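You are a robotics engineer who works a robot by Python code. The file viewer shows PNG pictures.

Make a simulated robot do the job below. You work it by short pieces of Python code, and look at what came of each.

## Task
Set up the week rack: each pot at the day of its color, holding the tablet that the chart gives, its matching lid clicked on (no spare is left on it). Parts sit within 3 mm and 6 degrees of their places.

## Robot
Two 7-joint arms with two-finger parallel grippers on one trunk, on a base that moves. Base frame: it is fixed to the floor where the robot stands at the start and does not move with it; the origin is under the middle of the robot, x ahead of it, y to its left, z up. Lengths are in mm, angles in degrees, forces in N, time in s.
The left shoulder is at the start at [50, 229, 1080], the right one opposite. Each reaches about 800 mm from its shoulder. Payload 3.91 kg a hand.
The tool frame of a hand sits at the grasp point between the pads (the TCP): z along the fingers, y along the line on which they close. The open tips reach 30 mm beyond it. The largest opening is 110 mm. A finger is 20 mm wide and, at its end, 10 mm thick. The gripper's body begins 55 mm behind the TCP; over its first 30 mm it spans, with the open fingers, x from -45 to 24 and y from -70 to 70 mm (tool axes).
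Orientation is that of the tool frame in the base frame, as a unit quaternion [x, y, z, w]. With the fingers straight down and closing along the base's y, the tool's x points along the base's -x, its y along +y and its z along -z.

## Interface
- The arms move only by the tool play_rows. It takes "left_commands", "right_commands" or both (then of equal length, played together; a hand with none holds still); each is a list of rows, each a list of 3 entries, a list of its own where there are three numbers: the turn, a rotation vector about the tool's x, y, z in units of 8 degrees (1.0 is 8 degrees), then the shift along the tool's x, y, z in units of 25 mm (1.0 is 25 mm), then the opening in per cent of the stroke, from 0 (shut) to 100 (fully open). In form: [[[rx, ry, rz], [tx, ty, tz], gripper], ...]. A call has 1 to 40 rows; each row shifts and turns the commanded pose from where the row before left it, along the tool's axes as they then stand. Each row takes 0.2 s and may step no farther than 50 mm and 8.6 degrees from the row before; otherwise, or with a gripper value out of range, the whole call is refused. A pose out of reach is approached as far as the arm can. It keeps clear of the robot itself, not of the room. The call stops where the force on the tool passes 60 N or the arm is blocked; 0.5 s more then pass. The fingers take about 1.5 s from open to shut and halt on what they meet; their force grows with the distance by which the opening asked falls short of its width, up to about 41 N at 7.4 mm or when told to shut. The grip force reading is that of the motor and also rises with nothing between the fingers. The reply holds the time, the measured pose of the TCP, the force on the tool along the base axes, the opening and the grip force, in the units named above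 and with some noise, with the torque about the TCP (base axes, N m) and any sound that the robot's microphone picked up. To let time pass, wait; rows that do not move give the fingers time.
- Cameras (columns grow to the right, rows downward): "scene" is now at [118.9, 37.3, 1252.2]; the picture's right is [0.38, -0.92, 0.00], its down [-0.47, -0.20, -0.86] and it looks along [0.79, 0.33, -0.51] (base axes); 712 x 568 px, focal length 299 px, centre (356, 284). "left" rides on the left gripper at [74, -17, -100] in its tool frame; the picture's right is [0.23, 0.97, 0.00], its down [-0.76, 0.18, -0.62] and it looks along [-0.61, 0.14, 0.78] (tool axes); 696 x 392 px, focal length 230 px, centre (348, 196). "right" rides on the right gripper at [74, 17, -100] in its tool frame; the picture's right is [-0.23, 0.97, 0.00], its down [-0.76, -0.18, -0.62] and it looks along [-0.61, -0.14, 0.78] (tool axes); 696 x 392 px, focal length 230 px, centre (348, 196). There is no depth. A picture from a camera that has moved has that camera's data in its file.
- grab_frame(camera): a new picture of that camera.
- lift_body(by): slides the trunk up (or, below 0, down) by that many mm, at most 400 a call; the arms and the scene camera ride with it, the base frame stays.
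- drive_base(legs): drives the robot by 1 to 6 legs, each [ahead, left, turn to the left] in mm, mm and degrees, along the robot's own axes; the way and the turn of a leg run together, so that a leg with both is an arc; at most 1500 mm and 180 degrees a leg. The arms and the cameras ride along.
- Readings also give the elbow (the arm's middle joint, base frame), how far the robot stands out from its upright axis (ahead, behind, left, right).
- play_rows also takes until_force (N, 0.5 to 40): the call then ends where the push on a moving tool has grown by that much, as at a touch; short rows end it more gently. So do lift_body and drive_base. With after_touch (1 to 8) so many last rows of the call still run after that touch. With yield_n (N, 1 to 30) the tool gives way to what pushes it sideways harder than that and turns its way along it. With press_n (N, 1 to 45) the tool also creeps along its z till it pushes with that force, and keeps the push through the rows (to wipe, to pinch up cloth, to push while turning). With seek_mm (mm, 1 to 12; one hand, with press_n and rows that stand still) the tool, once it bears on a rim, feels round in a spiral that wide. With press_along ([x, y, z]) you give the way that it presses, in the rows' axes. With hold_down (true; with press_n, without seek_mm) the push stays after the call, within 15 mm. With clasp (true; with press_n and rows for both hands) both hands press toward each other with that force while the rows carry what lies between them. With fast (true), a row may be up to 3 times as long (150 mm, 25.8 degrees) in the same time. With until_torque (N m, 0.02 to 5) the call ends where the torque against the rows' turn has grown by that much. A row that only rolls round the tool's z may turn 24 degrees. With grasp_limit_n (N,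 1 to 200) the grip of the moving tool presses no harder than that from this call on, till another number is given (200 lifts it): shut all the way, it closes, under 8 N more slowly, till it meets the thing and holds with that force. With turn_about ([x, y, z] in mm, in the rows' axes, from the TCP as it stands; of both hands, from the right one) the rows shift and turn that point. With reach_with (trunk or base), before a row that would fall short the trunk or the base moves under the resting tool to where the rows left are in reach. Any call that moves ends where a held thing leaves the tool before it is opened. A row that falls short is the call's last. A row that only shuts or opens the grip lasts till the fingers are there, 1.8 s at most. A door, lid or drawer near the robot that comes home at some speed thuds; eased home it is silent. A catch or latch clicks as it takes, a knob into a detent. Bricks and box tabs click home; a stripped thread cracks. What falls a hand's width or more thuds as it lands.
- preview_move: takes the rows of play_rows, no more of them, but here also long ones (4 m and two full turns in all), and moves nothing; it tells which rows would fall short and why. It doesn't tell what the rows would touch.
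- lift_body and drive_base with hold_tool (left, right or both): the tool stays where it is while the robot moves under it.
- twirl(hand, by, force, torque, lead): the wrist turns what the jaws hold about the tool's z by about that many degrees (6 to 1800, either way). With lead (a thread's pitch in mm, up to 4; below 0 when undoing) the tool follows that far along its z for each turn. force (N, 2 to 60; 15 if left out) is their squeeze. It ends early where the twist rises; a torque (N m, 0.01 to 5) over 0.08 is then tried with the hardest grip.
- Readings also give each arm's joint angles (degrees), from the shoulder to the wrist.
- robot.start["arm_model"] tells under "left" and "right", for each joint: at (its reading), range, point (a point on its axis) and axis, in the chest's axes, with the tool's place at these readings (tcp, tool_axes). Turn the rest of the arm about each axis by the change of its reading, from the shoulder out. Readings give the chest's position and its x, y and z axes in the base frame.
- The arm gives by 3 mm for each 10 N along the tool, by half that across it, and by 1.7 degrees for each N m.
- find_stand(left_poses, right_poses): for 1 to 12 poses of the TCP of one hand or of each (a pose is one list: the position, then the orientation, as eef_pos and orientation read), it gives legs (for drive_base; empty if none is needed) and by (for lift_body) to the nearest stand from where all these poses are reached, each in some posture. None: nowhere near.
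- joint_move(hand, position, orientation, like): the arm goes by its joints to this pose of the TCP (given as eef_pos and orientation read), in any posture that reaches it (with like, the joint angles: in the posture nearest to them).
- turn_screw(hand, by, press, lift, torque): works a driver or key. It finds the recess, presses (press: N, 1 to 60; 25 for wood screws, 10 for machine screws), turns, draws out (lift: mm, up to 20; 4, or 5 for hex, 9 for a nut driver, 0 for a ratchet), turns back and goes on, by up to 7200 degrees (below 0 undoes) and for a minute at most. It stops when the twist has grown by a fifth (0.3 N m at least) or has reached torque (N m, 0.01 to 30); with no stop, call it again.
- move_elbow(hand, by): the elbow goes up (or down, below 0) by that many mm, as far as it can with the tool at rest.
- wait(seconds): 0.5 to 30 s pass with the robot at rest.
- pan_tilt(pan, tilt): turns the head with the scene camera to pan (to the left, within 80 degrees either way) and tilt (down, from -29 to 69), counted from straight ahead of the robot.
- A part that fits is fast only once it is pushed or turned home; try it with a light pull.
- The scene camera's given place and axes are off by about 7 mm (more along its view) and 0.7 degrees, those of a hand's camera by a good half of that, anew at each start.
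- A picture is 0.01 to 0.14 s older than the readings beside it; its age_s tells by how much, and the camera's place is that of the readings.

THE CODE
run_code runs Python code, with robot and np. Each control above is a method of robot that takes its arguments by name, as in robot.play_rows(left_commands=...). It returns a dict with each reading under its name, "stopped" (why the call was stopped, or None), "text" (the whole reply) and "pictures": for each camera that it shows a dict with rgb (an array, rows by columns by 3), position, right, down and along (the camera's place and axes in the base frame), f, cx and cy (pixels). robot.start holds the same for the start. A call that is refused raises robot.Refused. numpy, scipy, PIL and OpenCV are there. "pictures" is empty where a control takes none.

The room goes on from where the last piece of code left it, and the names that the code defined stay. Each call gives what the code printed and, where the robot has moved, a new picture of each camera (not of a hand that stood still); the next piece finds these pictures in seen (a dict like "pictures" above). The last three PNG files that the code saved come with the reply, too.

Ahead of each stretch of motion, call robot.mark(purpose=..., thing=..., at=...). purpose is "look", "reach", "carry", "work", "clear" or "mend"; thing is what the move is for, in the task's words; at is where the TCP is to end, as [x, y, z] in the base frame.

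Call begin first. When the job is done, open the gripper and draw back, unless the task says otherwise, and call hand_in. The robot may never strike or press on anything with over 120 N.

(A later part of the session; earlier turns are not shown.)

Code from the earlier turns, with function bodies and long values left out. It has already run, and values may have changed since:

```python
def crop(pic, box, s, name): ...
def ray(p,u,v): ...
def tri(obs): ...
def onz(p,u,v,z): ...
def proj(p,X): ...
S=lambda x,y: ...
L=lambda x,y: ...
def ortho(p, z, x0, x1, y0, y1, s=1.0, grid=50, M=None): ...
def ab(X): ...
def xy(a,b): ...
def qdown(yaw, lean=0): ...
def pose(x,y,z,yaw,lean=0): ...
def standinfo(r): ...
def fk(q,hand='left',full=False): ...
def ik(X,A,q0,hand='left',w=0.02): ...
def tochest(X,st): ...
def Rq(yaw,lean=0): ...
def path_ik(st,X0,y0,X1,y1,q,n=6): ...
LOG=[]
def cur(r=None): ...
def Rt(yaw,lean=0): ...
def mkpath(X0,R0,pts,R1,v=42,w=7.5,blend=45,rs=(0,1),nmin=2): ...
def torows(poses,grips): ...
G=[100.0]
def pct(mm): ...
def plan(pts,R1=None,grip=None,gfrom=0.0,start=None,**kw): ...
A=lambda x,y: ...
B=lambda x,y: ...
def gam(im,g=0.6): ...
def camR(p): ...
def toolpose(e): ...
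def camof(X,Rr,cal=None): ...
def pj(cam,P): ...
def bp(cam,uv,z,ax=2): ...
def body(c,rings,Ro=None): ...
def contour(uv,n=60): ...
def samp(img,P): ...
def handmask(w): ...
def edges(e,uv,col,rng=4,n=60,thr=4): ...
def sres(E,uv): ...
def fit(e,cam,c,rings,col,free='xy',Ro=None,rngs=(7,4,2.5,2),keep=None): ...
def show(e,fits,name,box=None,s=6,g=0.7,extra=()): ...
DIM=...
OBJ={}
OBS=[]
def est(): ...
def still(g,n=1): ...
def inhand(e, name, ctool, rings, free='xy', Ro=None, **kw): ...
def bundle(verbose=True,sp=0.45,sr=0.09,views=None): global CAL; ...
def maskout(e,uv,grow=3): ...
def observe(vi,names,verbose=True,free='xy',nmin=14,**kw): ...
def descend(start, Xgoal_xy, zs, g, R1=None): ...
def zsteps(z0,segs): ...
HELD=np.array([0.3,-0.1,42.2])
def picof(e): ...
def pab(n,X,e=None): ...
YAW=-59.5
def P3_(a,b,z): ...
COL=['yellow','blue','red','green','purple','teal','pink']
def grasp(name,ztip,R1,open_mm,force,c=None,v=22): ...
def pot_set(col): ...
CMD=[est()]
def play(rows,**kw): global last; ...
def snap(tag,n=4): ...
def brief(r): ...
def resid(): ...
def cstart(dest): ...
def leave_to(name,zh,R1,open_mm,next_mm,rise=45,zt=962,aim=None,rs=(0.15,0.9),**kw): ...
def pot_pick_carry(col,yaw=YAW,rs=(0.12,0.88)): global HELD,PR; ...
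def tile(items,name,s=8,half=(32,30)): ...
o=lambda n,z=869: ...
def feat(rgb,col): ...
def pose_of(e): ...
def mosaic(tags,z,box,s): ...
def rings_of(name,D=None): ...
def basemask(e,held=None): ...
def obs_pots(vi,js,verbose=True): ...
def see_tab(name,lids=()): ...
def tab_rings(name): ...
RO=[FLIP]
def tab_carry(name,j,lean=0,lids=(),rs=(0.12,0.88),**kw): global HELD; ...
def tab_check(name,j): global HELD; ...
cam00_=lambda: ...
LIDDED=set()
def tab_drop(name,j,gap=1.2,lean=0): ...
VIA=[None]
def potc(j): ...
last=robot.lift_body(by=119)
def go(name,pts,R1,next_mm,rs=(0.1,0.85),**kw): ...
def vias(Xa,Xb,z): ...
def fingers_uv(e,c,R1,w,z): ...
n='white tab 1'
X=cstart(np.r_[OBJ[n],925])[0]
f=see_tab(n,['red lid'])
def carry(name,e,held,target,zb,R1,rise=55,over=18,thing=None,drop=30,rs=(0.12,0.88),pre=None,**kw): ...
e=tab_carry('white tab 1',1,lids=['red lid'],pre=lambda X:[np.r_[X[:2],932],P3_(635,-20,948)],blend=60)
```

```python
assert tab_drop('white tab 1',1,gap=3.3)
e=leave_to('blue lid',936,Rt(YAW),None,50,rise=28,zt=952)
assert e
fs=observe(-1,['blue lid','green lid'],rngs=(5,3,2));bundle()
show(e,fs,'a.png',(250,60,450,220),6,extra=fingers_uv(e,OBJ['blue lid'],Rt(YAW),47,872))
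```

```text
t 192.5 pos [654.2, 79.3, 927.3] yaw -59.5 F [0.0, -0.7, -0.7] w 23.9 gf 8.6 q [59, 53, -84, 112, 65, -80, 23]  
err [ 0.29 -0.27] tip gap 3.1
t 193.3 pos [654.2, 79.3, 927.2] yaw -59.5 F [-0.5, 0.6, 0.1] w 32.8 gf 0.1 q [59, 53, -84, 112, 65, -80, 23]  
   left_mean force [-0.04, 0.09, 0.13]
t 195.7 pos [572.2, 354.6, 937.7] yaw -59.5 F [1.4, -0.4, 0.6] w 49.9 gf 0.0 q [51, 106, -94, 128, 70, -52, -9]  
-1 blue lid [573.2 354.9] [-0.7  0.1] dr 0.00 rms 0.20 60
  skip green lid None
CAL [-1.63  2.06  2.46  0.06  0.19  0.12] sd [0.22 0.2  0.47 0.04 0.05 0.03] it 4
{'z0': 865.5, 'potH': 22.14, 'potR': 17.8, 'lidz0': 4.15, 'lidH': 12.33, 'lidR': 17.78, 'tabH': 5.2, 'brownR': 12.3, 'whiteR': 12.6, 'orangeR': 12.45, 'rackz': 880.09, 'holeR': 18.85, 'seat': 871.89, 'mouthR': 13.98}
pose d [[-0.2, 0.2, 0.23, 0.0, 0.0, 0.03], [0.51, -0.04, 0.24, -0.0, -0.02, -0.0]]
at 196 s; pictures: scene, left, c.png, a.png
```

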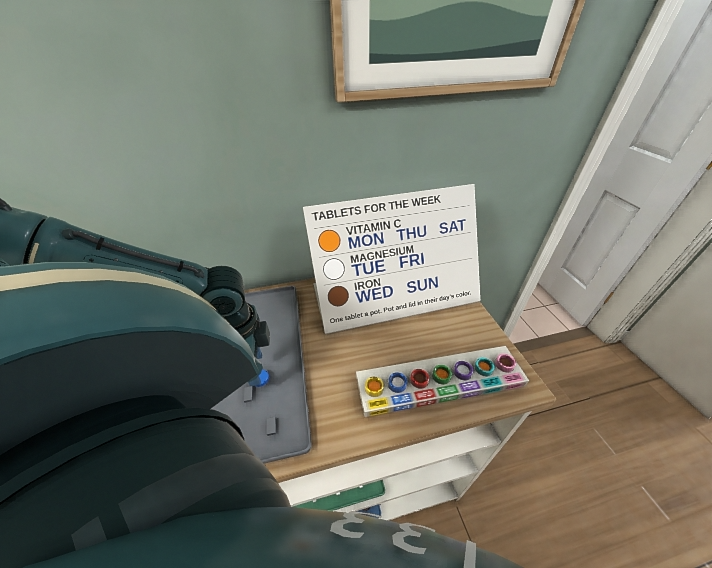

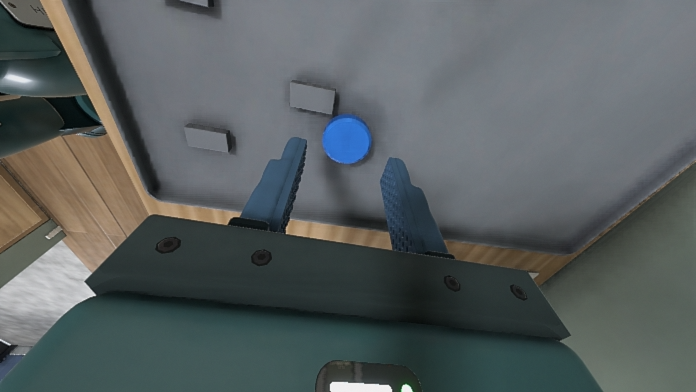

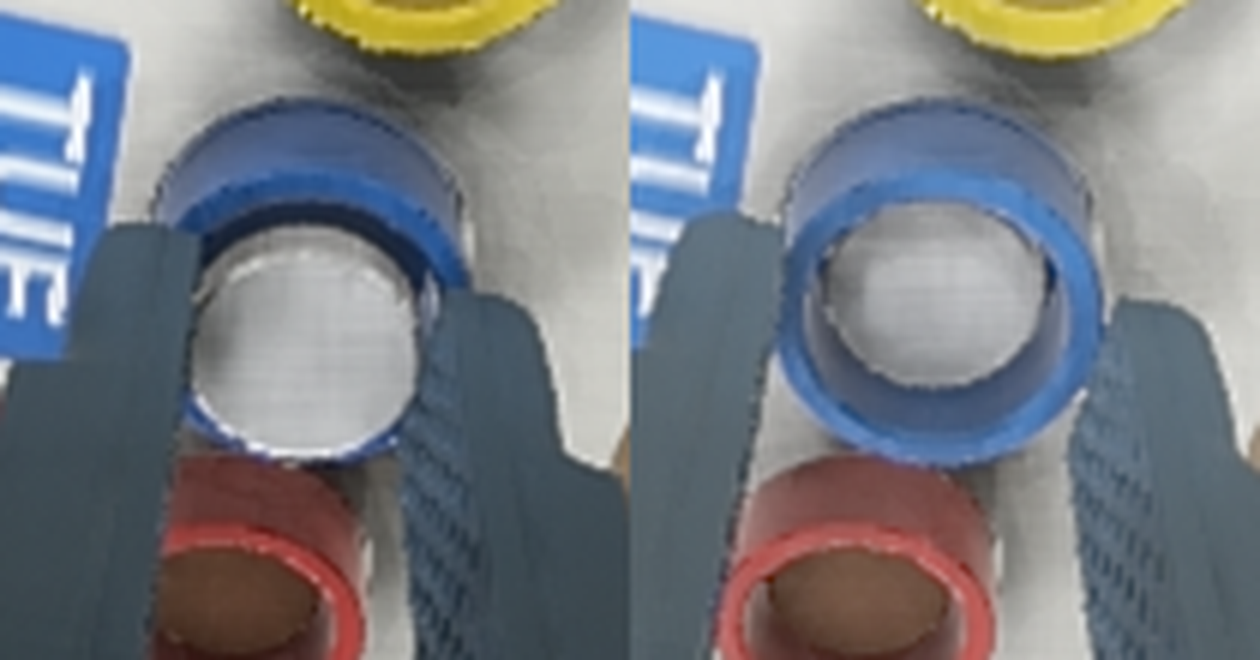

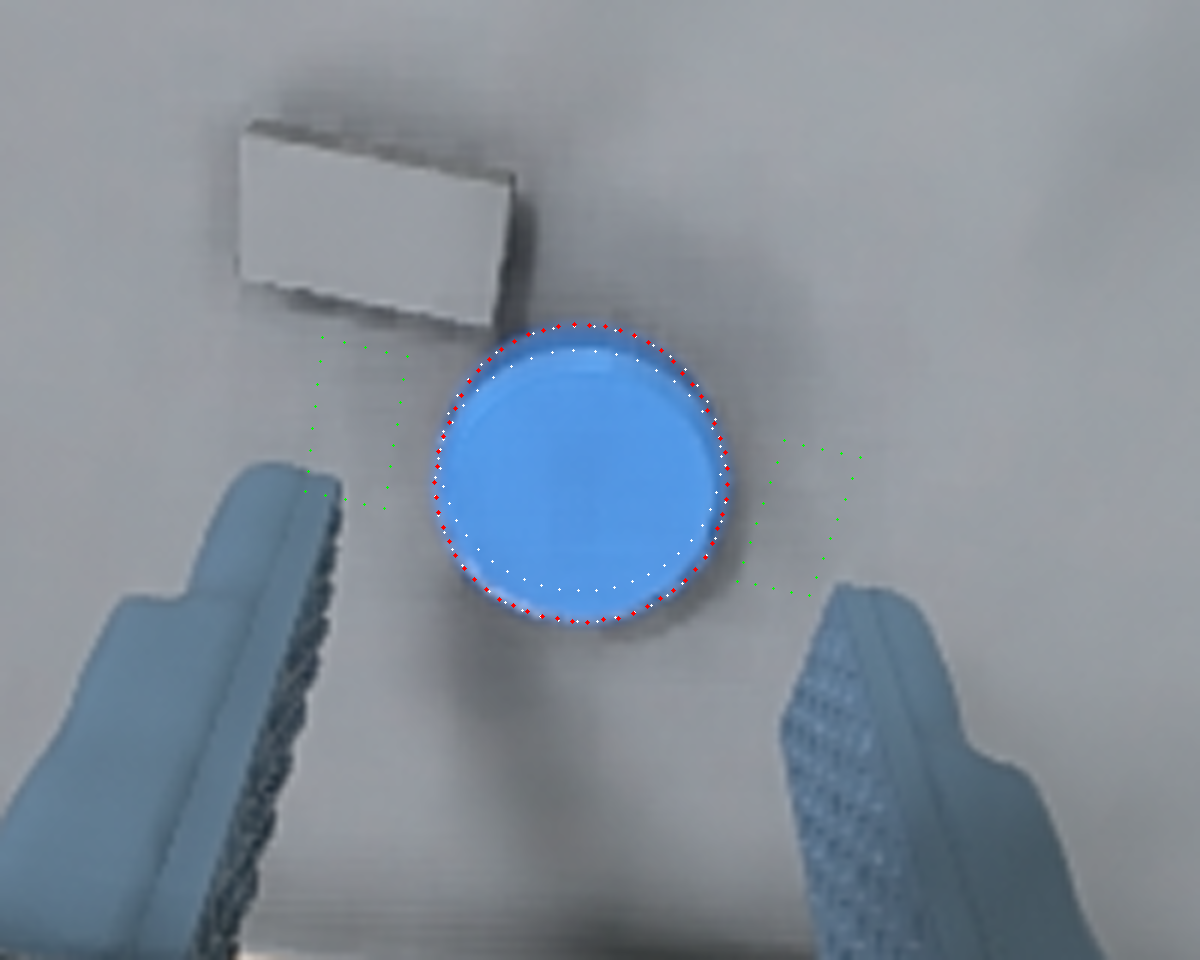

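```python
def lid_rings(): return [(DIM['lidR'],DIM['lidz0']),(DIM['lidR'],DIM['lidH'])]
def lid_pick_carry(col,yaw=YAW,lean=0,dz=7.2,others=(),**kw):
    global HELD
    name=col+' lid';j=COL.index(col)
    e=grasp(name,DIM['z0']+dz,Rt(yaw,lean),47,32,v=16)
    assert 32<e['w']<37,'grip width'
    if others: observe(-1,others,verbose=False,rngs=(4,2));bundle(False)
    X,Rr=pose_of(e);ct=Rr.inv().apply(np.r_[OBJ[name],DIM['z0']]-X);RO[0]=Rt(0,lean).inv()
    f=inhand(e,name,ct,lid_rings(),Ro=RO[0],rngs=(4,2));f2=inhand(e,name,ct,lid_rings(),'xyz',Ro=RO[0],rngs=(4,2))
    print('held',ct.round(2),f['c'].round(2),f2['c'].round(2),round(f['rms'],2),f['n']);HELD=f['c'];show(e,[f],'a.png',s=6)
    zt=DIM['seat']+DIM['potH']
    e=carry(name,e,HELD,potc(j),zt+24,Rt(YAW,lean),rise=50,over=12,drop=28,**kw)
    assert e
    basemask(e);f=inhand(e,name,HELD,lid_rings(),Ro=RO[0],rngs=(3,2));print('held now',f and (f['c'].round(2),round(f['rms'],2),f['n']))
    maskout(e,pj(cam00_(),body(HELD,lid_rings(),RO[0])),2)
    cam=camof(*toolpose(e))
    for k in LIDDED: maskout(e,pj(cam,body(OBJ['hole %d'%k],[(18,zt),(18,zt+8.3)])),2)
    fs=obs_pots(-1,[k for k in (j-1,j,j+1) if 0<=k<7 and k not in LIDDED]);bundle(False)
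    X,Rr=est();print('plug bottom',(X+Rr.apply(HELD)).round(2),'pot',potc(j).round(2),'mouth',OBJ[col+' mouth'].round(2),'rim',OBJ[col+' rim'].round(2))
    show(e,fs+([f] if f else []),'b.png',(290,20,420,250),5)
lid_pick_carry('blue')
```

```text
t 197.8 pos [574.2, 355.5, 900.2] yaw -59.5 F [-0.1, 0.8, 0.2] w 34.4 gf 30.0 q [48, 101, -97, 123, 67, -47, -7]  
   left_mean force [-0.08, 0.0, -0.07]
  goal [573.9 354.7 902.7] got [574.2 355.  901. ]
held [ 0.05 -0.26 35.46] [ 0.22 -0.49 35.46] [-0.22 -0.48 36.29] 0.2 38
t 200.4 pos [653.3, 80.5, 953.5] yaw -59.6 F [0.8, 0.3, -0.5] w 34.4 gf 29.9 q [63, 54, -84, 115, 69, -82, 24]  
held now (array([ 0.01, -0.65, 35.46]), 0.44, 38)
  carry blue lid yellow rim [-0.   0.7] 0.19 31
  carry blue lid yellow mouth [-0.1  0.8] 0.2 60
  carry blue lid blue mouth [ 0.5 -0. ] 0.41 18
  carry blue lid red rim [-0.4  0.4] 0.19 23
  carry blue lid red mouth [-0.3 -1. ] 0.54 28
plug bottom [653.13  79.98 918.14] pot [652.61  80.17] mouth [652.56  80.25] rim [652.66  80.1 ]
at 200 s; pictures: scene, left, a.png, b.png
```

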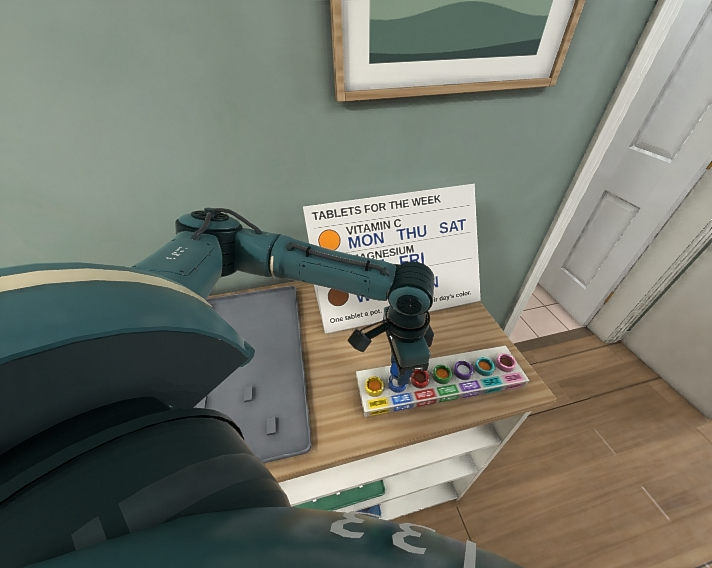

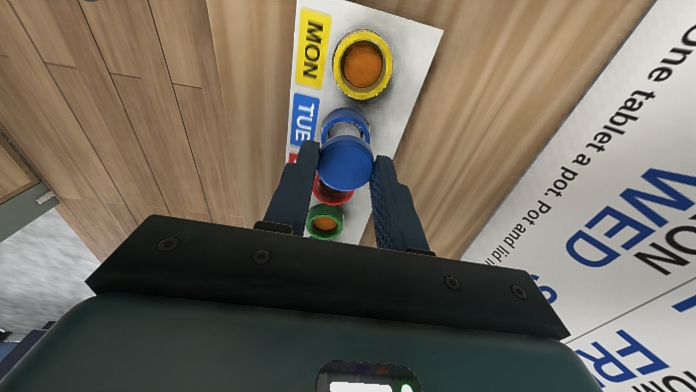

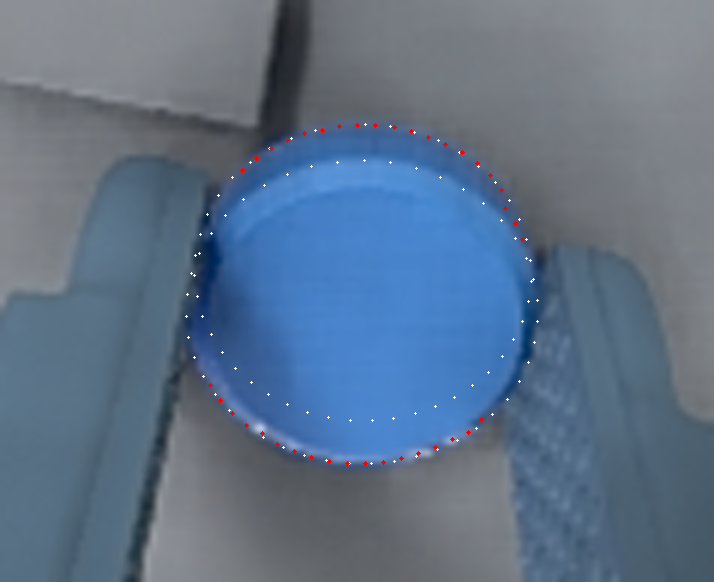

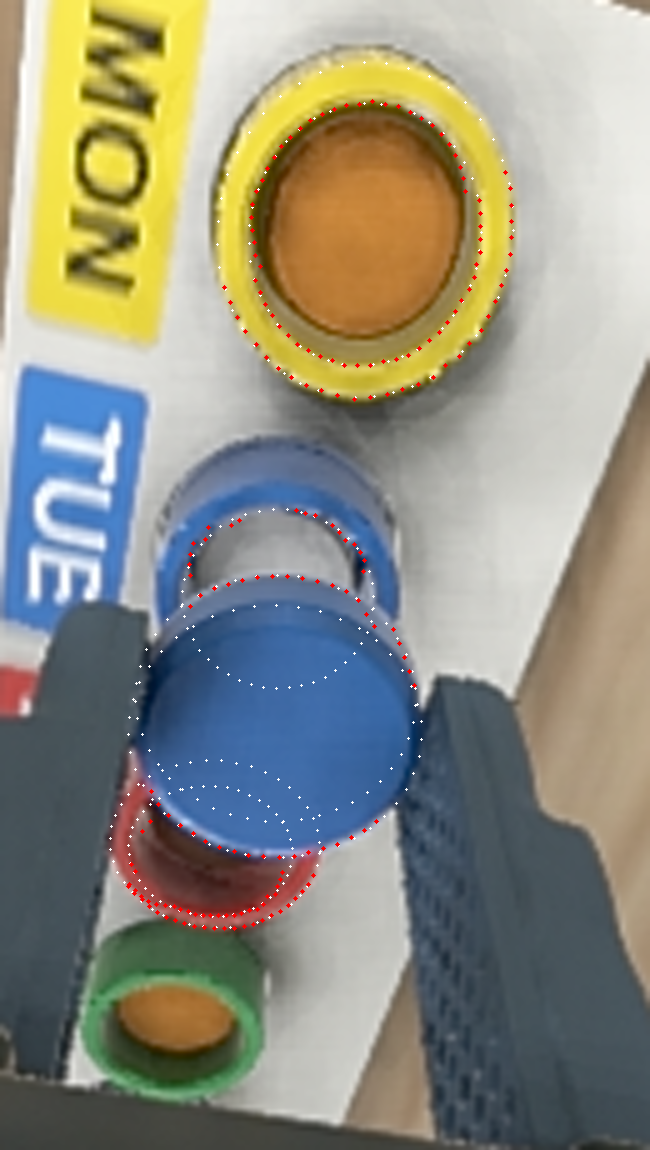

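```python
def lid_touch(col,F=4):
    name=col+' lid';j=COL.index(col);X,Rr=est();zt=DIM['seat']+DIM['potH']
    off=Rr.apply(HELD);goal=potc(j)-off[:2];h=-off[2]
    zs=zsteps(X[2],[(zt+3+h,5),(zt-8+h,1.3)])
    robot.mark(purpose='carry',thing=name,at=[round(goal[0]),round(goal[1]),round(zt-4+h)])
    play(descend((X,Rr),goal,zs,0),until_force=F);e=snap('touch '+name);return lid_state(col)
def lid_state(col,name='c.png'):
    j=COL.index(col);e=LOG[-1];zt=DIM['seat']+DIM['potH'];basemask(e)
    f=inhand(e,col+' lid',HELD,lid_rings(),'xy',Ro=RO[0],rngs=(3,2),keep=lambda E:E[:,3]>0.2)
    maskout(e,pj(cam00_(),body(HELD,lid_rings(),RO[0])),2);cam=camof(*toolpose(e))
    for k in LIDDED: maskout(e,pj(cam,body(OBJ['hole %d'%k],[(18,zt),(18,zt+8.3)])),2)
    obs_pots(-1,[k for k in (j-1,j+1) if 0<=k<7 and k not in LIDDED],False);bundle(False)
    X,Rr=est();P=X+Rr.apply(HELD);print('  plug depth %.1f'%(zt-P[2]),'xy err',(P[:2]-potc(j)).round(2),'far edge shift',f and (f['c'][:2]-HELD[:2]).round(2))
    crop(dict(rgb=gam(e['pic']['rgb'],.7)),(295,105,400,215),8,name);return zt-P[2]
d=lid_touch('blue');print(last['text'][-400:])
```

```text
t 203.4 pos [653.2, 81.0, 927.1] yaw -59.6 F [-0.7, 0.9, -0.4] w 34.4 gf 30.3 q [60, 53, -85, 113, 66, -80, 24] STOP stopped in row 13 (left hand): the force on the tool changed by as muc
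   heard snap
  plug depth 2.7 xy err [-0.4   0.11] far edge shift [0.11 0.05]
, y, heading: [213.0, 24.4, -21.9]
stands out: [439.0, 295.0, 527.0, 503.0]
chest position: [215.1, 24.1, 1277.2]
chest axes: [[0.9275, -0.3738, 0.0001], [0.3738, 0.9275, 0.0], [-0.0001, 0.0, 1.0]]
head pan, tilt: [42.0, 42.0]
heard: snap
stopped in row 13 (left hand): the force on the tool changed by as much as was asked; the commanded pose now lies on the row's line, as far along as the tool got
at 203 s; pictures: scene, left, c.png
```

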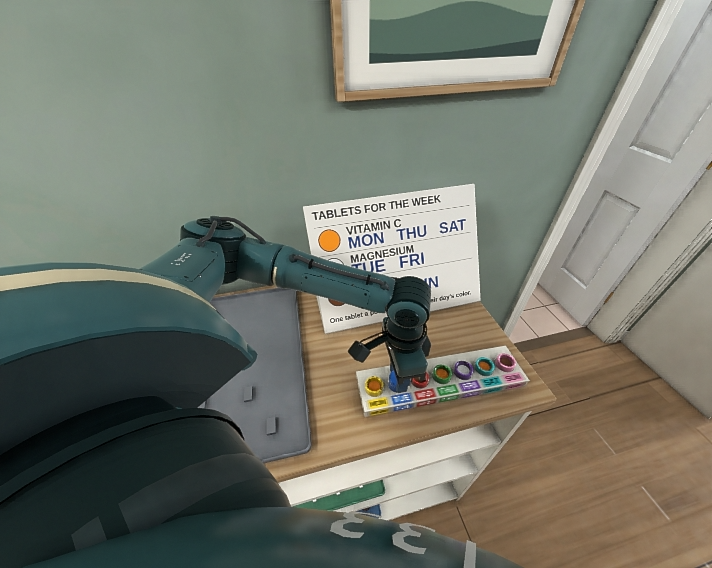

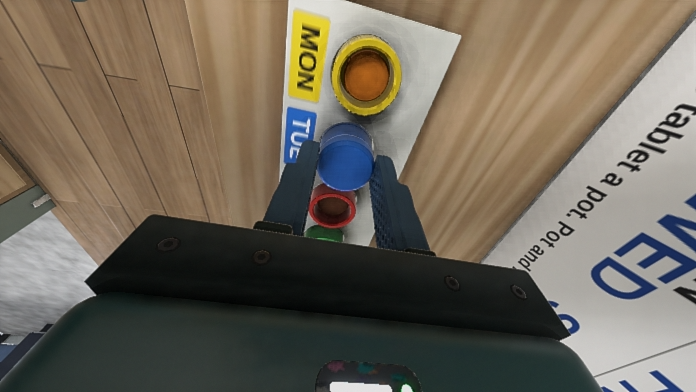

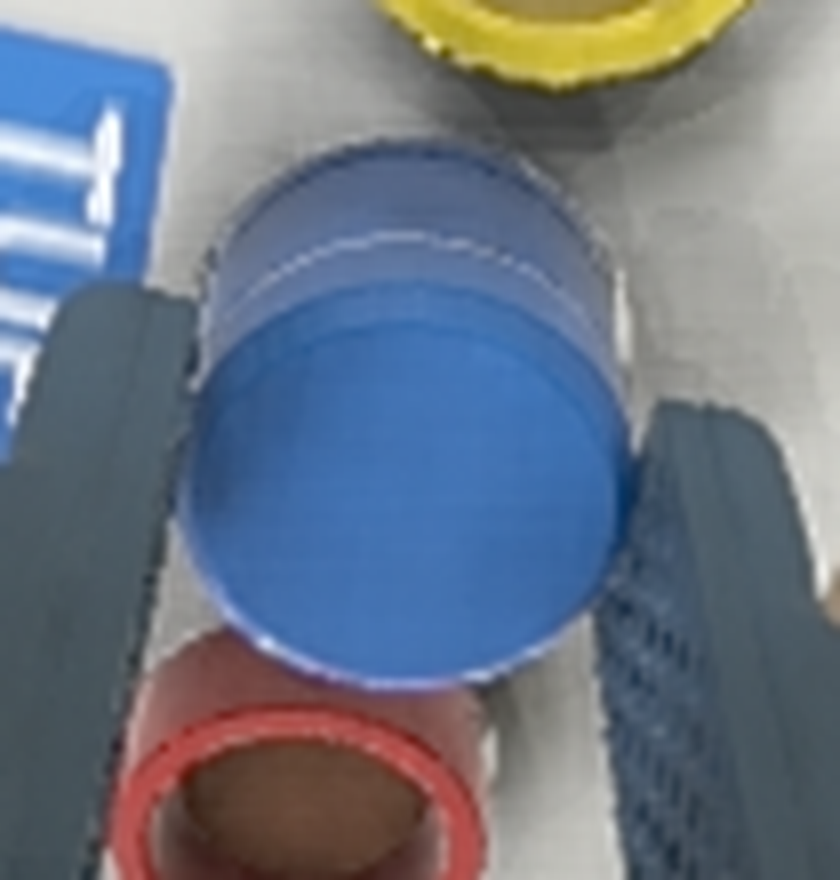

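```python
def vrows(dzs,g=0):
    Rr=CMD[0][1];return [[[0,0,0],(Rr.inv().apply([0,0,d])/25).round(5).tolist(),float(g)] for d in dzs]
def lid_press(col,F=12):
    X,Rr=est();robot.mark(purpose='work',thing=col+' lid',at=(X-[0,0,2]).round().tolist())
    play(vrows([-1.2]*7),until_force=F);snap('press '+col);return lid_state(col,'a.png')
def lid_pull(col):
    X,Rr=est();robot.mark(purpose='work',thing=col+' lid',at=(X+[0,0,4]).round().tolist())
    play(vrows([2,2]));snap('pull '+col);return lid_state(col,'b.png')
lid_press('blue');lid_pull('blue')
```

```text
t 205.1 pos [653.1, 81.0, 927.0] yaw -59.6 F [-0.9, 0.8, 1.4] w 34.4 gf 30.1 q [60, 53, -85, 113, 66, -80, 24] STOP stopped in row 6 (left hand): the force on the tool changed by as much
  plug depth 2.7 xy err [-0.41  0.08] far edge shift [0.1  0.05]
t 205.8 pos [651.4, 79.8, 930.0] yaw -59.6 F [0.0, 0.1, -0.8] w 34.4 gf 30.4 q [60, 53, -85, 113, 66, -80, 24]  
  plug depth -0.7 xy err [-0.91 -0.11] far edge shift [ 0.05 -0.  ]
at 206 s; pictures: scene, left, a.png, b.png
```

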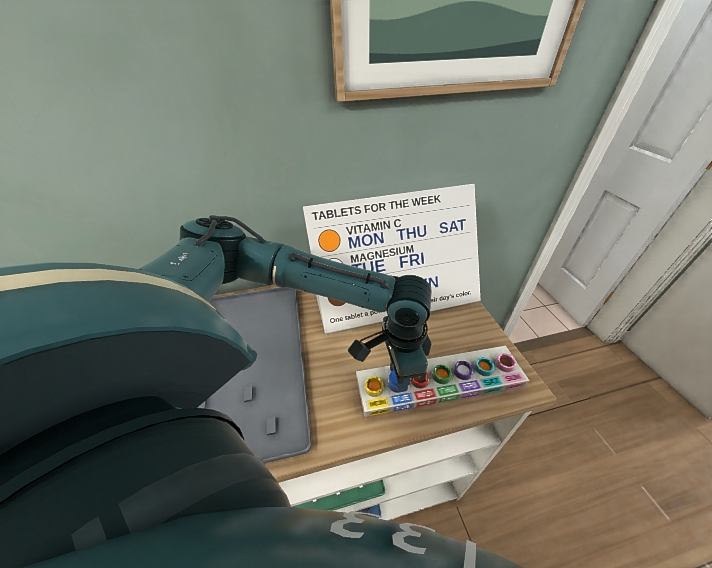

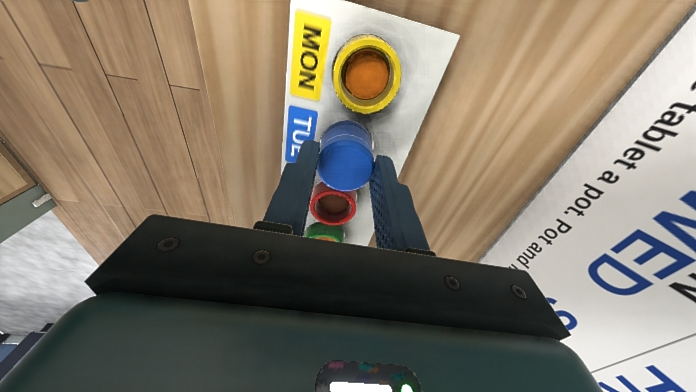

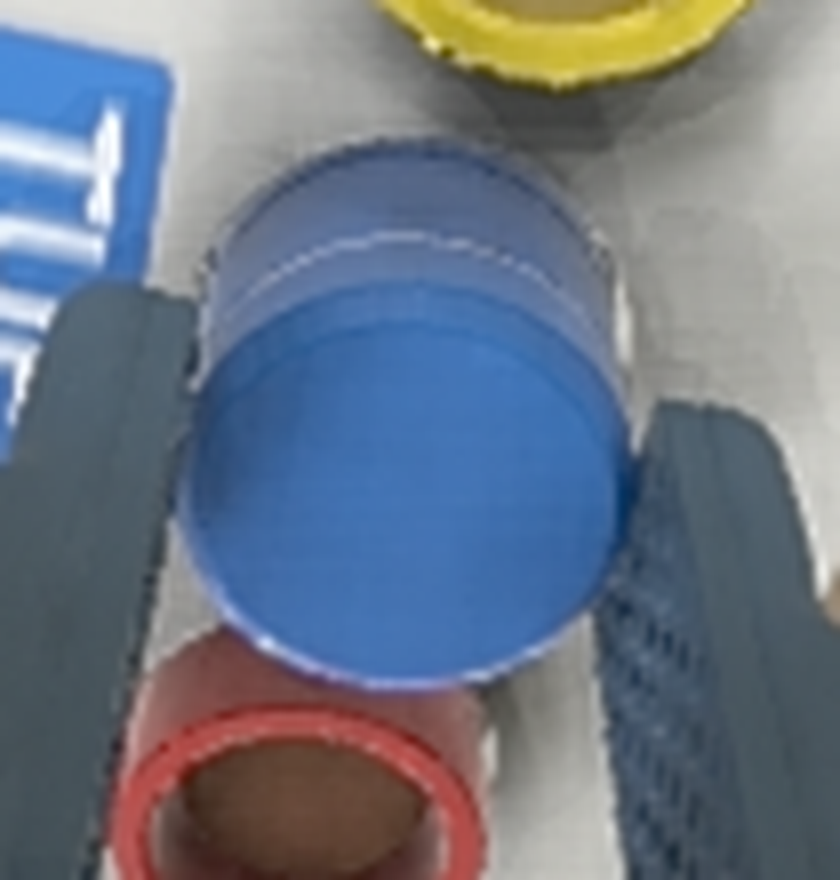

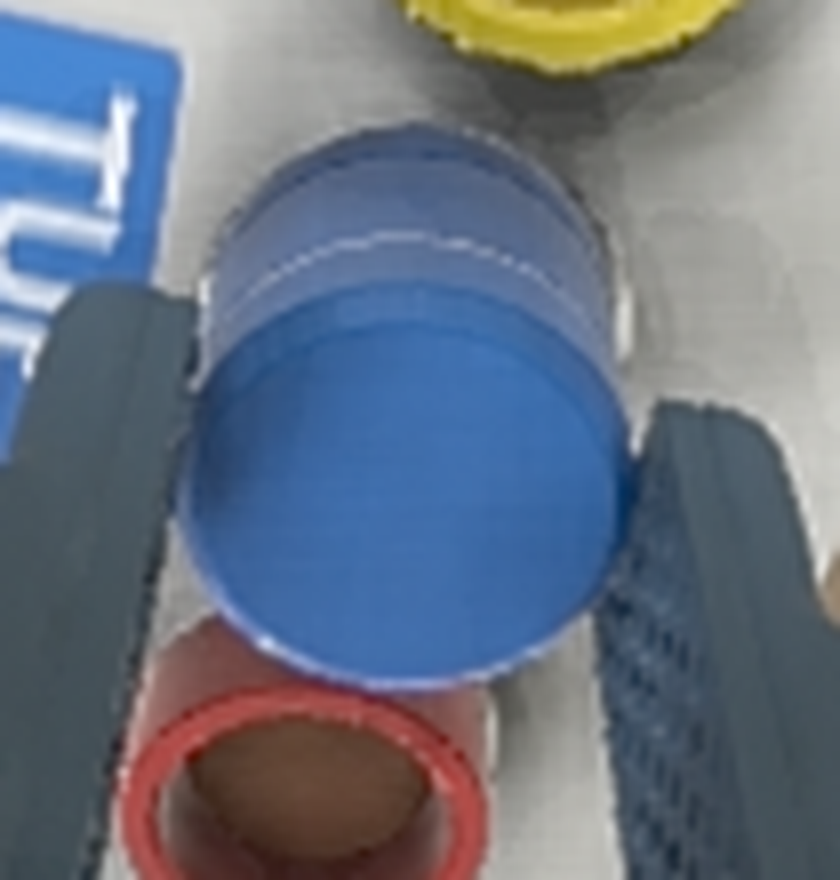

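```python
def prof(e,c,z0,z1,r=17.8):
    cam=cam00_();zs_=np.arange(z0,z1,.5);d=cam[0][:2]-np.array(c[:2]);a0=np.arctan2(d[1],d[0]);an=a0+np.radians(np.linspace(-25,25,11))
    return zs_,np.array([samp(e['pic']['rgb'].mean(2),pj(cam,np.stack([c[0]+r*np.cos(an),c[1]+r*np.sin(an),0*an+z],1))).mean() for z in zs_])
e1=[e for e in LOG if e['tag']=='hover hole 1'][0]
z,p=prof(e1,[0.3,-0.2],16,46);print('held pot  ',dict(zip(z.tolist(),p.round().astype(int).tolist())))
z,p=prof(LOG[-1],HELD,20,56);print('lidded pot',dict(zip(z.tolist(),p.round().astype(int).tolist())))
```

```text
held pot   {16.0: 76, 16.5: 75, 17.0: 75, 17.5: 74, 18.0: 74, 18.5: 74, 19.0: 73, 19.5: 74, 20.0: 73, 20.5: 72, 21.0: 73, 21.5: 77, 22.0: 82, 22.5: 86, 23.0: 87, 23.5: 87, 24.0: 87, 24.5: 86, 25.0: 86, 25.5: 86, 26.0: 86, 26.5: 86, 27.0: 86, 27.5: 86, 28.0: 85, 28.5: 85, 29.0: 85, 29.5: 85, 30.0: 84, 30.5: 84, 31.0: 84, 31.5: 84, 32.0: 84, 32.5: 83, 33.0: 83, 33.5: 83, 34.0: 83, 34.5: 83, 35.0: 83, 35.5: 82, 36.0: 79, 36.5: 73, 37.0: 67, 37.5: 64, 38.0: 68, 38.5: 73, 39.0: 78, 39.5: 80, 40.0: 80, 40.5: 79, 41.0: 78, 41.5: 78, 42.0: 78, 42.5: 81, 43.0: 88, 43.5: 97, 44.0: 106, 44.5: 114, 45.0: 118, 45.5: 119}
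lidded pot {20.0: 82, 20.5: 82, 21.0: 82, 21.5: 81, 22.0: 79, 22.5: 78, 23.0: 78, 23.5: 81, 24.0: 87, 24.5: 90, 25.0: 92, 25.5: 92, 26.0: 91, 26.5: 91, 27.0: 90, 27.5: 90, 28.0: 89, 28.5: 89, 29.0: 90, 29.5: 92, 30.0: 97, 30.5: 105, 31.0: 110, 31.5: 110, 32.0: 100, 32.5: 92, 33.0: 85, 33.5: 84, 34.0: 83, 34.5: 83, 35.0: 83, 35.5: 82, 36.0: 82, 36.5: 81, 37.0: 80, 37.5: 79, 38.0: 79, 38.5: 78, 39.0: 77, 39.5: 76, 40.0: 75, 40.5: 74, 41.0: 73, 41.5: 73, 42.0: 72, 42.5: 72, 43.0: 72, 43.5: 72, 44.0: 71, 44.5: 71, 45.0: 71, 45.5: 71, 46.0: 69, 46.5: 65, 47.0: 61, 47.5: 57, 48.0: 55, 48.5: 55, 49.0: 56, 49.5: 56, 50.0: 56, 50.5: 56, 51.0: 55, 51.5: 57, 52.0: 59, 52.5: 63, 53.0: 70, 53.5: 78, 54.0: 86, 54.5: 93, 55.0: 97, 55.5: 99}
at 206 s; pictures: none, as the robot has not moved
```

```python
def reseat(col):
    X,Rr=est();robot.mark(purpose='carry',thing=col+' pot with its lid',at=(X-[0,0,4]).round().tolist())
    play(vrows([-1.6,-1.4,-1.0,-.5]));snap('reseat '+col);LIDDED.add(COL.index(col))
def to_lid(col,yaw=YAW,lean=0,others=(),**kw):
    n=col+' lid';e=leave_to(n,936,Rt(yaw,lean),45,50,rise=32,zt=958,**kw);assert e
    fs=observe(-1,[n]+list(others),rngs=(6,3,2));bundle(False)
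    assert any(o[0]==len(LOG)-1 and o[1]==n for o in OBS)
    return e,fs
reseat('blue')
e,fs=to_lid('pink',others=['teal lid'])
lid_pick_carry('pink',dz=8.3,others=['teal lid'])
```

```text
t 206.7 pos [653.1, 79.5, 926.7] yaw -59.6 F [-0.2, 0.6, 1.4] w 34.4 gf 30.2 q [60, 53, -85, 113, 66, -80, 24]  
t 210.7 pos [467.7, 564.4, 936.2] yaw -59.5 F [-0.3, 0.0, 1.0] w 50.5 gf 0.0 q [56, 129, -116, 107, 102, -35, -71]  
-1 pink lid [465.8 563.8] [ 0.5 -0.1] dr 0.00 rms 0.32 60
-1 teal lid [519.9 596. ] [0.4 0.1] dr 0.00 rms 0.22 44
t 212.8 pos [464.2, 562.9, 903.9] yaw -59.3 F [0.1, -0.3, 0.6] w 34.3 gf 29.3 q [58, 124, -122, 103, 101, -30, -70]  
   left_mean force [-0.06, -0.08, 0.07]
  goal [465.4 563.9 903.8] got [463.7 563.1 903.9]
held [-0.7   1.63 38.64] [-0.68 -0.38 38.64] [-0.29 -0.46 37.9 ] 0.25 39
t 217.7 pos [770.4, -121.6, 954.1] yaw -59.6 F [-0.4, -0.3, 0.0] w 34.3 gf 28.5 q [70, 10, -78, 55, 70, -85, 6]  
held now (array([-0.71, -0.25, 38.64]), 0.26, 37)
  carry pink lid teal rim [-1.3  0.6] 0.19 31
  carry pink lid pink mouth [-0.4  0.1] 0.18 23
plug bottom [ 770.7  -122.11  915.66] pot [ 771.37 -121.99] mouth [ 771.18 -121.81] rim [ 771.56 -122.17]
at 218 s; pictures: scene, left, a.png, b.png
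```

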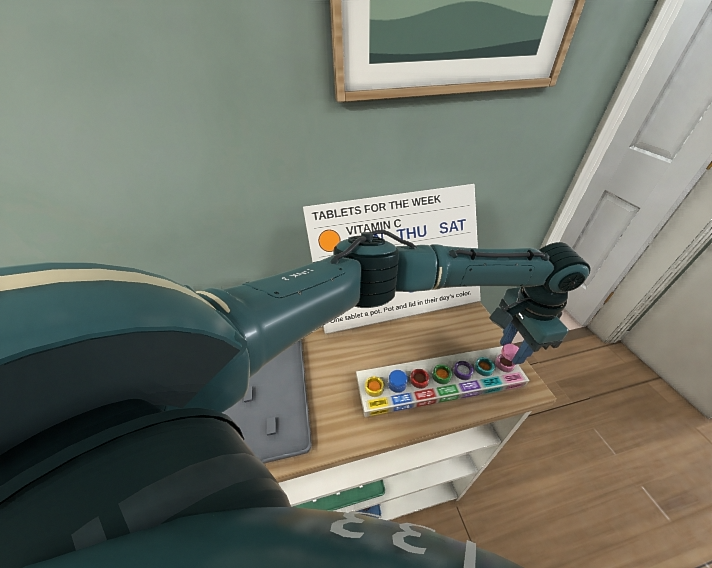

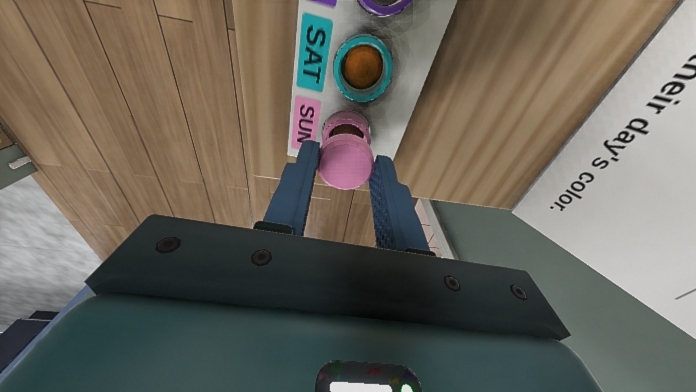

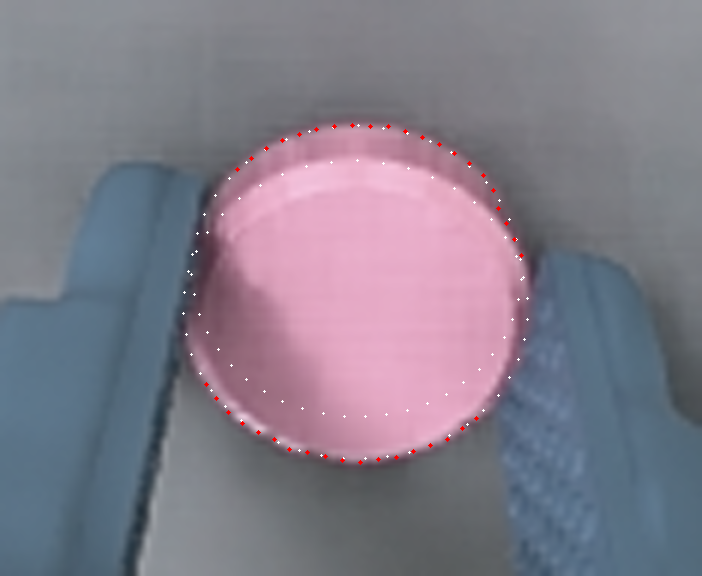

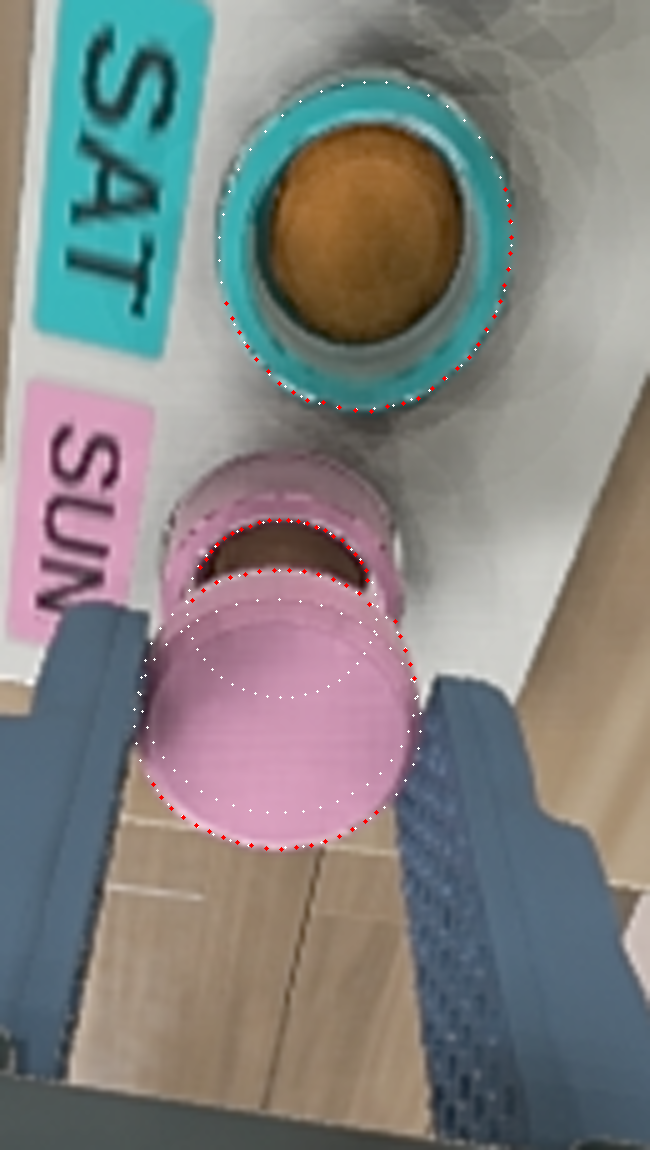

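```python
def lid_on(col,F=9):
    name=col+' lid';j=COL.index(col);X,Rr=est();zt=DIM['seat']+DIM['potH']
    off=Rr.apply(HELD);goal=potc(j)-off[:2];h=-off[2]
    zs=zsteps(X[2],[(zt+2.5+h,5),(zt-11+h,1.5)])
    robot.mark(purpose='work',thing=name,at=[round(goal[0]),round(goal[1]),round(zt-4+h)])
    r=play(descend((X,Rr),goal,zs,0),until_force=F);e1=snap('press '+name);d=lid_state(col,'c.png')
    heard=r.get('heard')
    if not(heard and 'snap' in str(heard)): print('NO SNAP');return False
    X,Rr=est();robot.mark(purpose='work',thing=name,at=(X+[0,0,4]).round().tolist())
    r=play(vrows([2,2]));e2=snap('pull '+name)
    a,b=[gam(e['pic']['rgb'],.7)[105:215,295:400] for e in (e1,e2)]
    crop(dict(rgb=np.hstack([a,b])),(0,0,210,110),7,'c.png')
    return not r.get('heard')
print(lid_on('pink'))
```

```text
t 220.8 pos [772.6, -122.4, 928.5] yaw -59.6 F [0.4, 0.1, 2.8] w 34.3 gf 28.7 q [68, 9, -79, 52, 68, -82, 4] STOP stopped in row 13 (left hand): the force on the tool changed by as muc
   heard snap
  plug depth 4.1 xy err [ 0.09 -0.52] far edge shift [-0.02  0.14]
t 221.4 pos [773.1, -122.0, 931.7] yaw -59.6 F [0.1, 0.0, -1.3] w 34.3 gf 29.9 q [68, 9, -79, 52, 68, -83, 4]  
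True
at 221 s; pictures: scene, left, c.png
```

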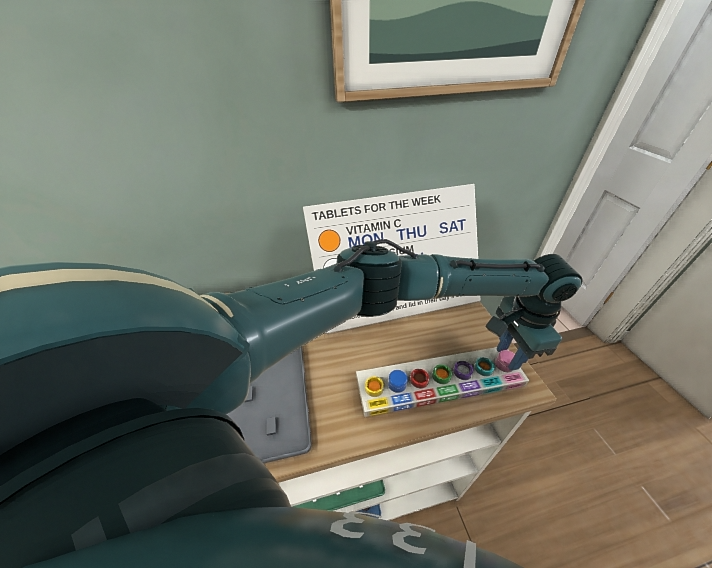

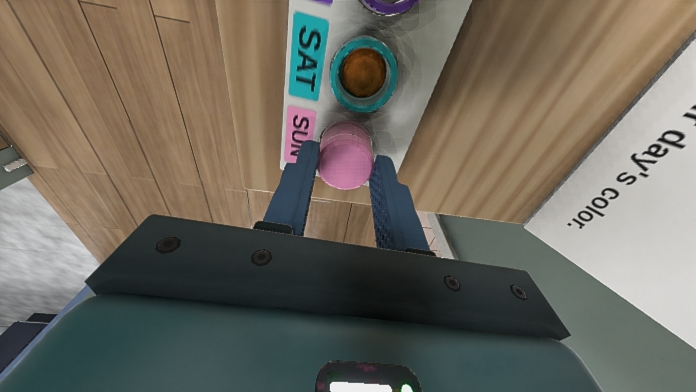

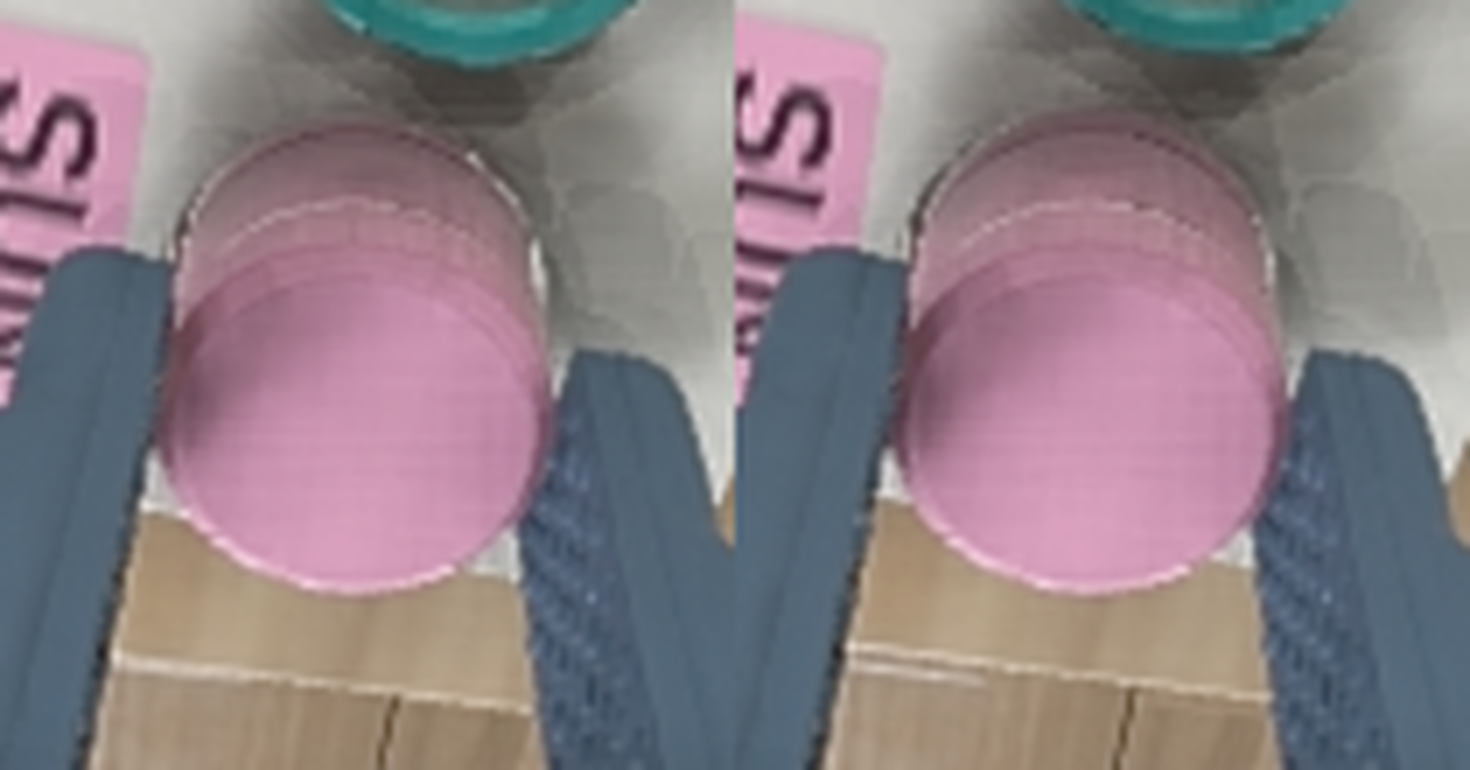

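```python
def reseat(col):
    X,Rr=est();robot.mark(purpose='carry',thing=col+' pot with its lid',at=(X-[0,0,4]).round().tolist())
    play(vrows([-1.8,-1.4,-.6]));snap('reseat '+col);LIDDED.add(COL.index(col))
reseat('pink')
e,fs=to_lid('teal',others=['green lid','purple lid'])
lid_pick_carry('teal',dz=8.0)
```

```text
t 222.2 pos [771.7, -122.0, 928.9] yaw -59.3 F [-0.8, 0.5, -0.1] w 34.3 gf 29.4 q [68, 9, -79, 51, 68, -82, 4]  
t 227.2 pos [522.5, 595.9, 936.6] yaw -59.3 F [-0.3, 0.5, 0.0] w 50.5 gf 0.0 q [56, 120, -111, 94, 110, -40, -76]  
-1 teal lid [518.8 596. ] [-0.6  0.1] dr 0.00 rms 0.20 60
  skip green lid None
-1 purple lid [697.3 611.9] [-1.4  0.2] dr 0.00 rms 0.28 60
t 229.1 pos [519.2, 595.6, 903.3] yaw -59.5 F [-0.2, -0.2, 0.8] w 34.2 gf 29.4 q [58, 116, -117, 91, 112, -35, -77]  
   left_mean force [0.03, 0.26, 0.1]
  goal [519.4 595.9 903.5] got [519.3 595.5 903.6]
held [ 0.22  0.28 38.09] [ 0.03 -0.37 38.09] [ 0.25 -0.4  37.71] 0.22 38
t 233.7 pos [748.9, -79.7, 953.6] yaw -59.5 F [0.1, 0.3, 0.4] w 34.2 gf 29.9 q [66, 20, -75, 72, 66, -89, 11]  
held now (array([ 0.17, -0.39, 38.09]), 0.22, 38)
  carry teal lid purple rim [0.9 0.9] 0.26 31
  carry teal lid teal mouth [-0.1  1.3] 0.29 19
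plug bottom [748.11 -80.33 915.42] pot [746.66 -80.86] mouth [746.51 -80.7 ] rim [746.53 -80.76]
at 234 s; pictures: scene, left, a.png, b.png
```

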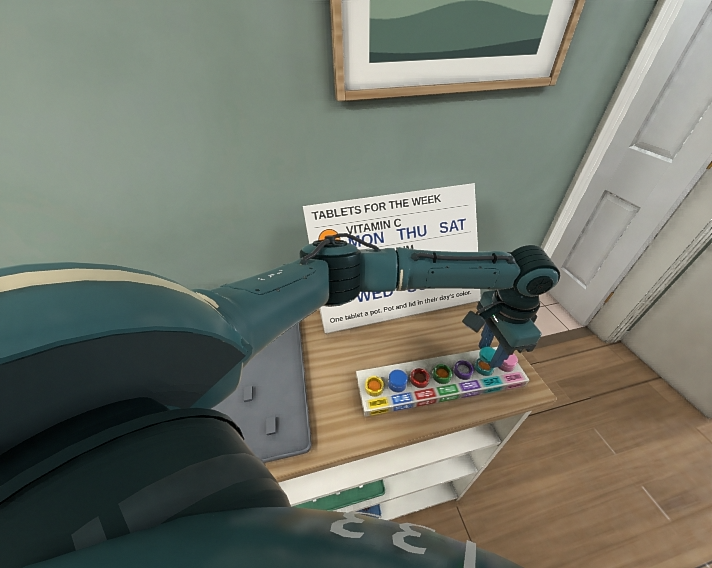

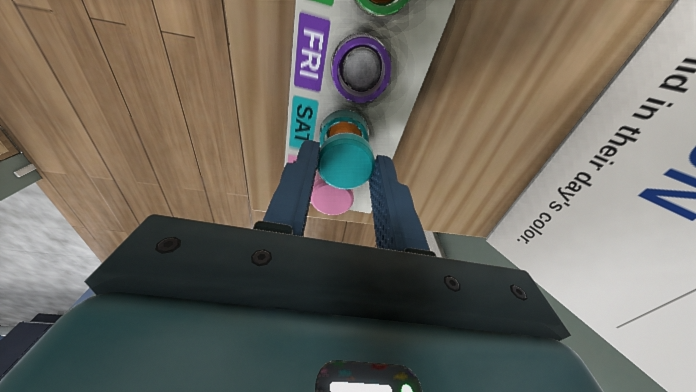

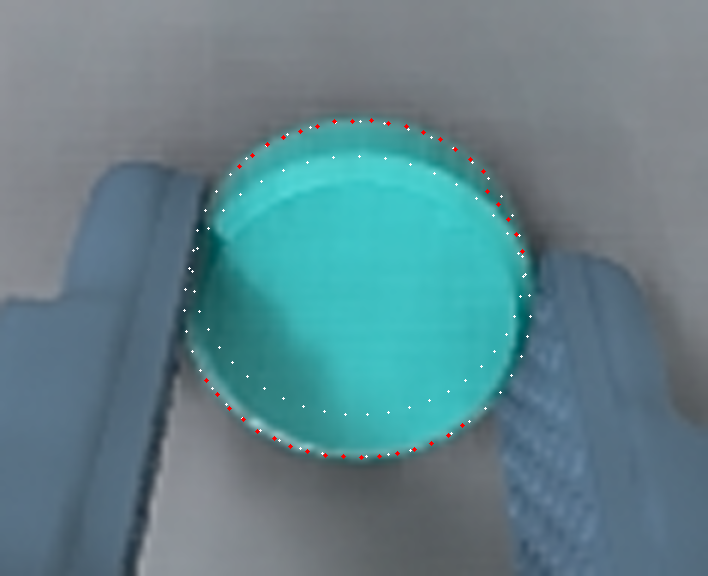

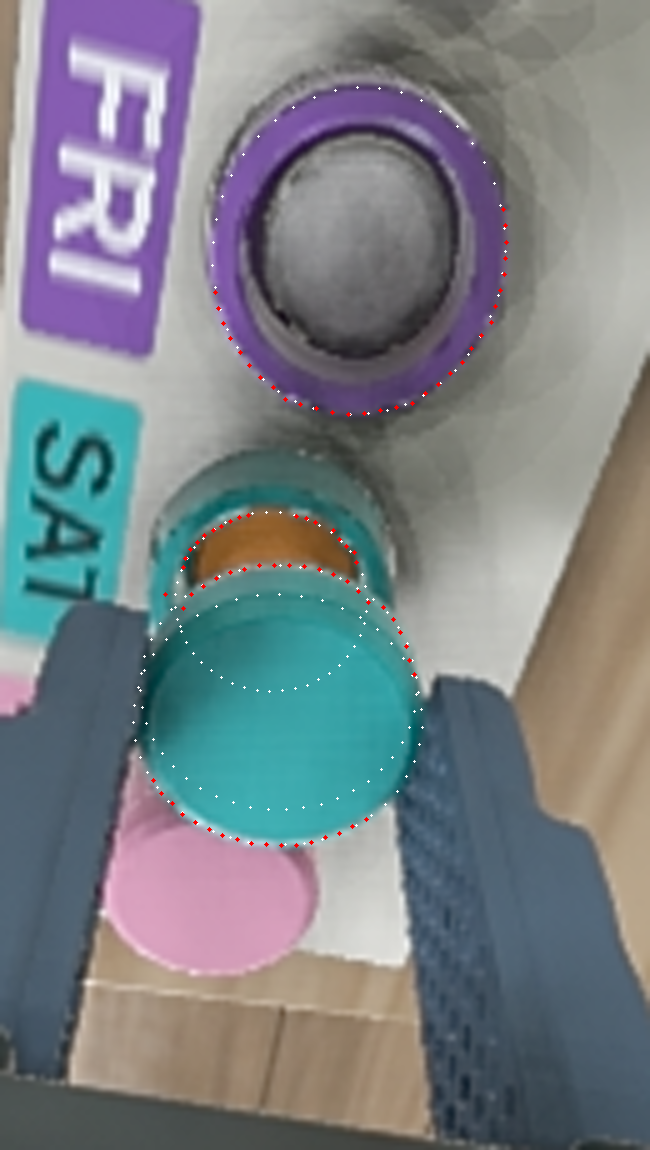

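```python
print(last['left_elbow'],ab(np.array(last['left_elbow'])).round())
print(lid_on('teal'))
```

```text
[633.6, 196.3, 1158.2] [ 641. -169.]
t 236.9 pos [748.0, -82.5, 927.6] yaw -59.5 F [-0.7, 0.4, 1.0] w 34.2 gf 29.5 q [63, 19, -75, 69, 65, -86, 10] STOP stopped in row 13 (left hand): the force on the tool changed by as muc
   heard snap
  plug depth 4.5 xy err [ 0.37 -0.6 ] far edge shift [0.06 0.42]
t 237.5 pos [746.5, -81.2, 931.4] yaw -59.5 F [0.3, -0.3, -0.4] w 34.2 gf 29.1 q [64, 19, -75, 70, 65, -87, 11]  
True
at 238 s; pictures: scene, left, c.png
```

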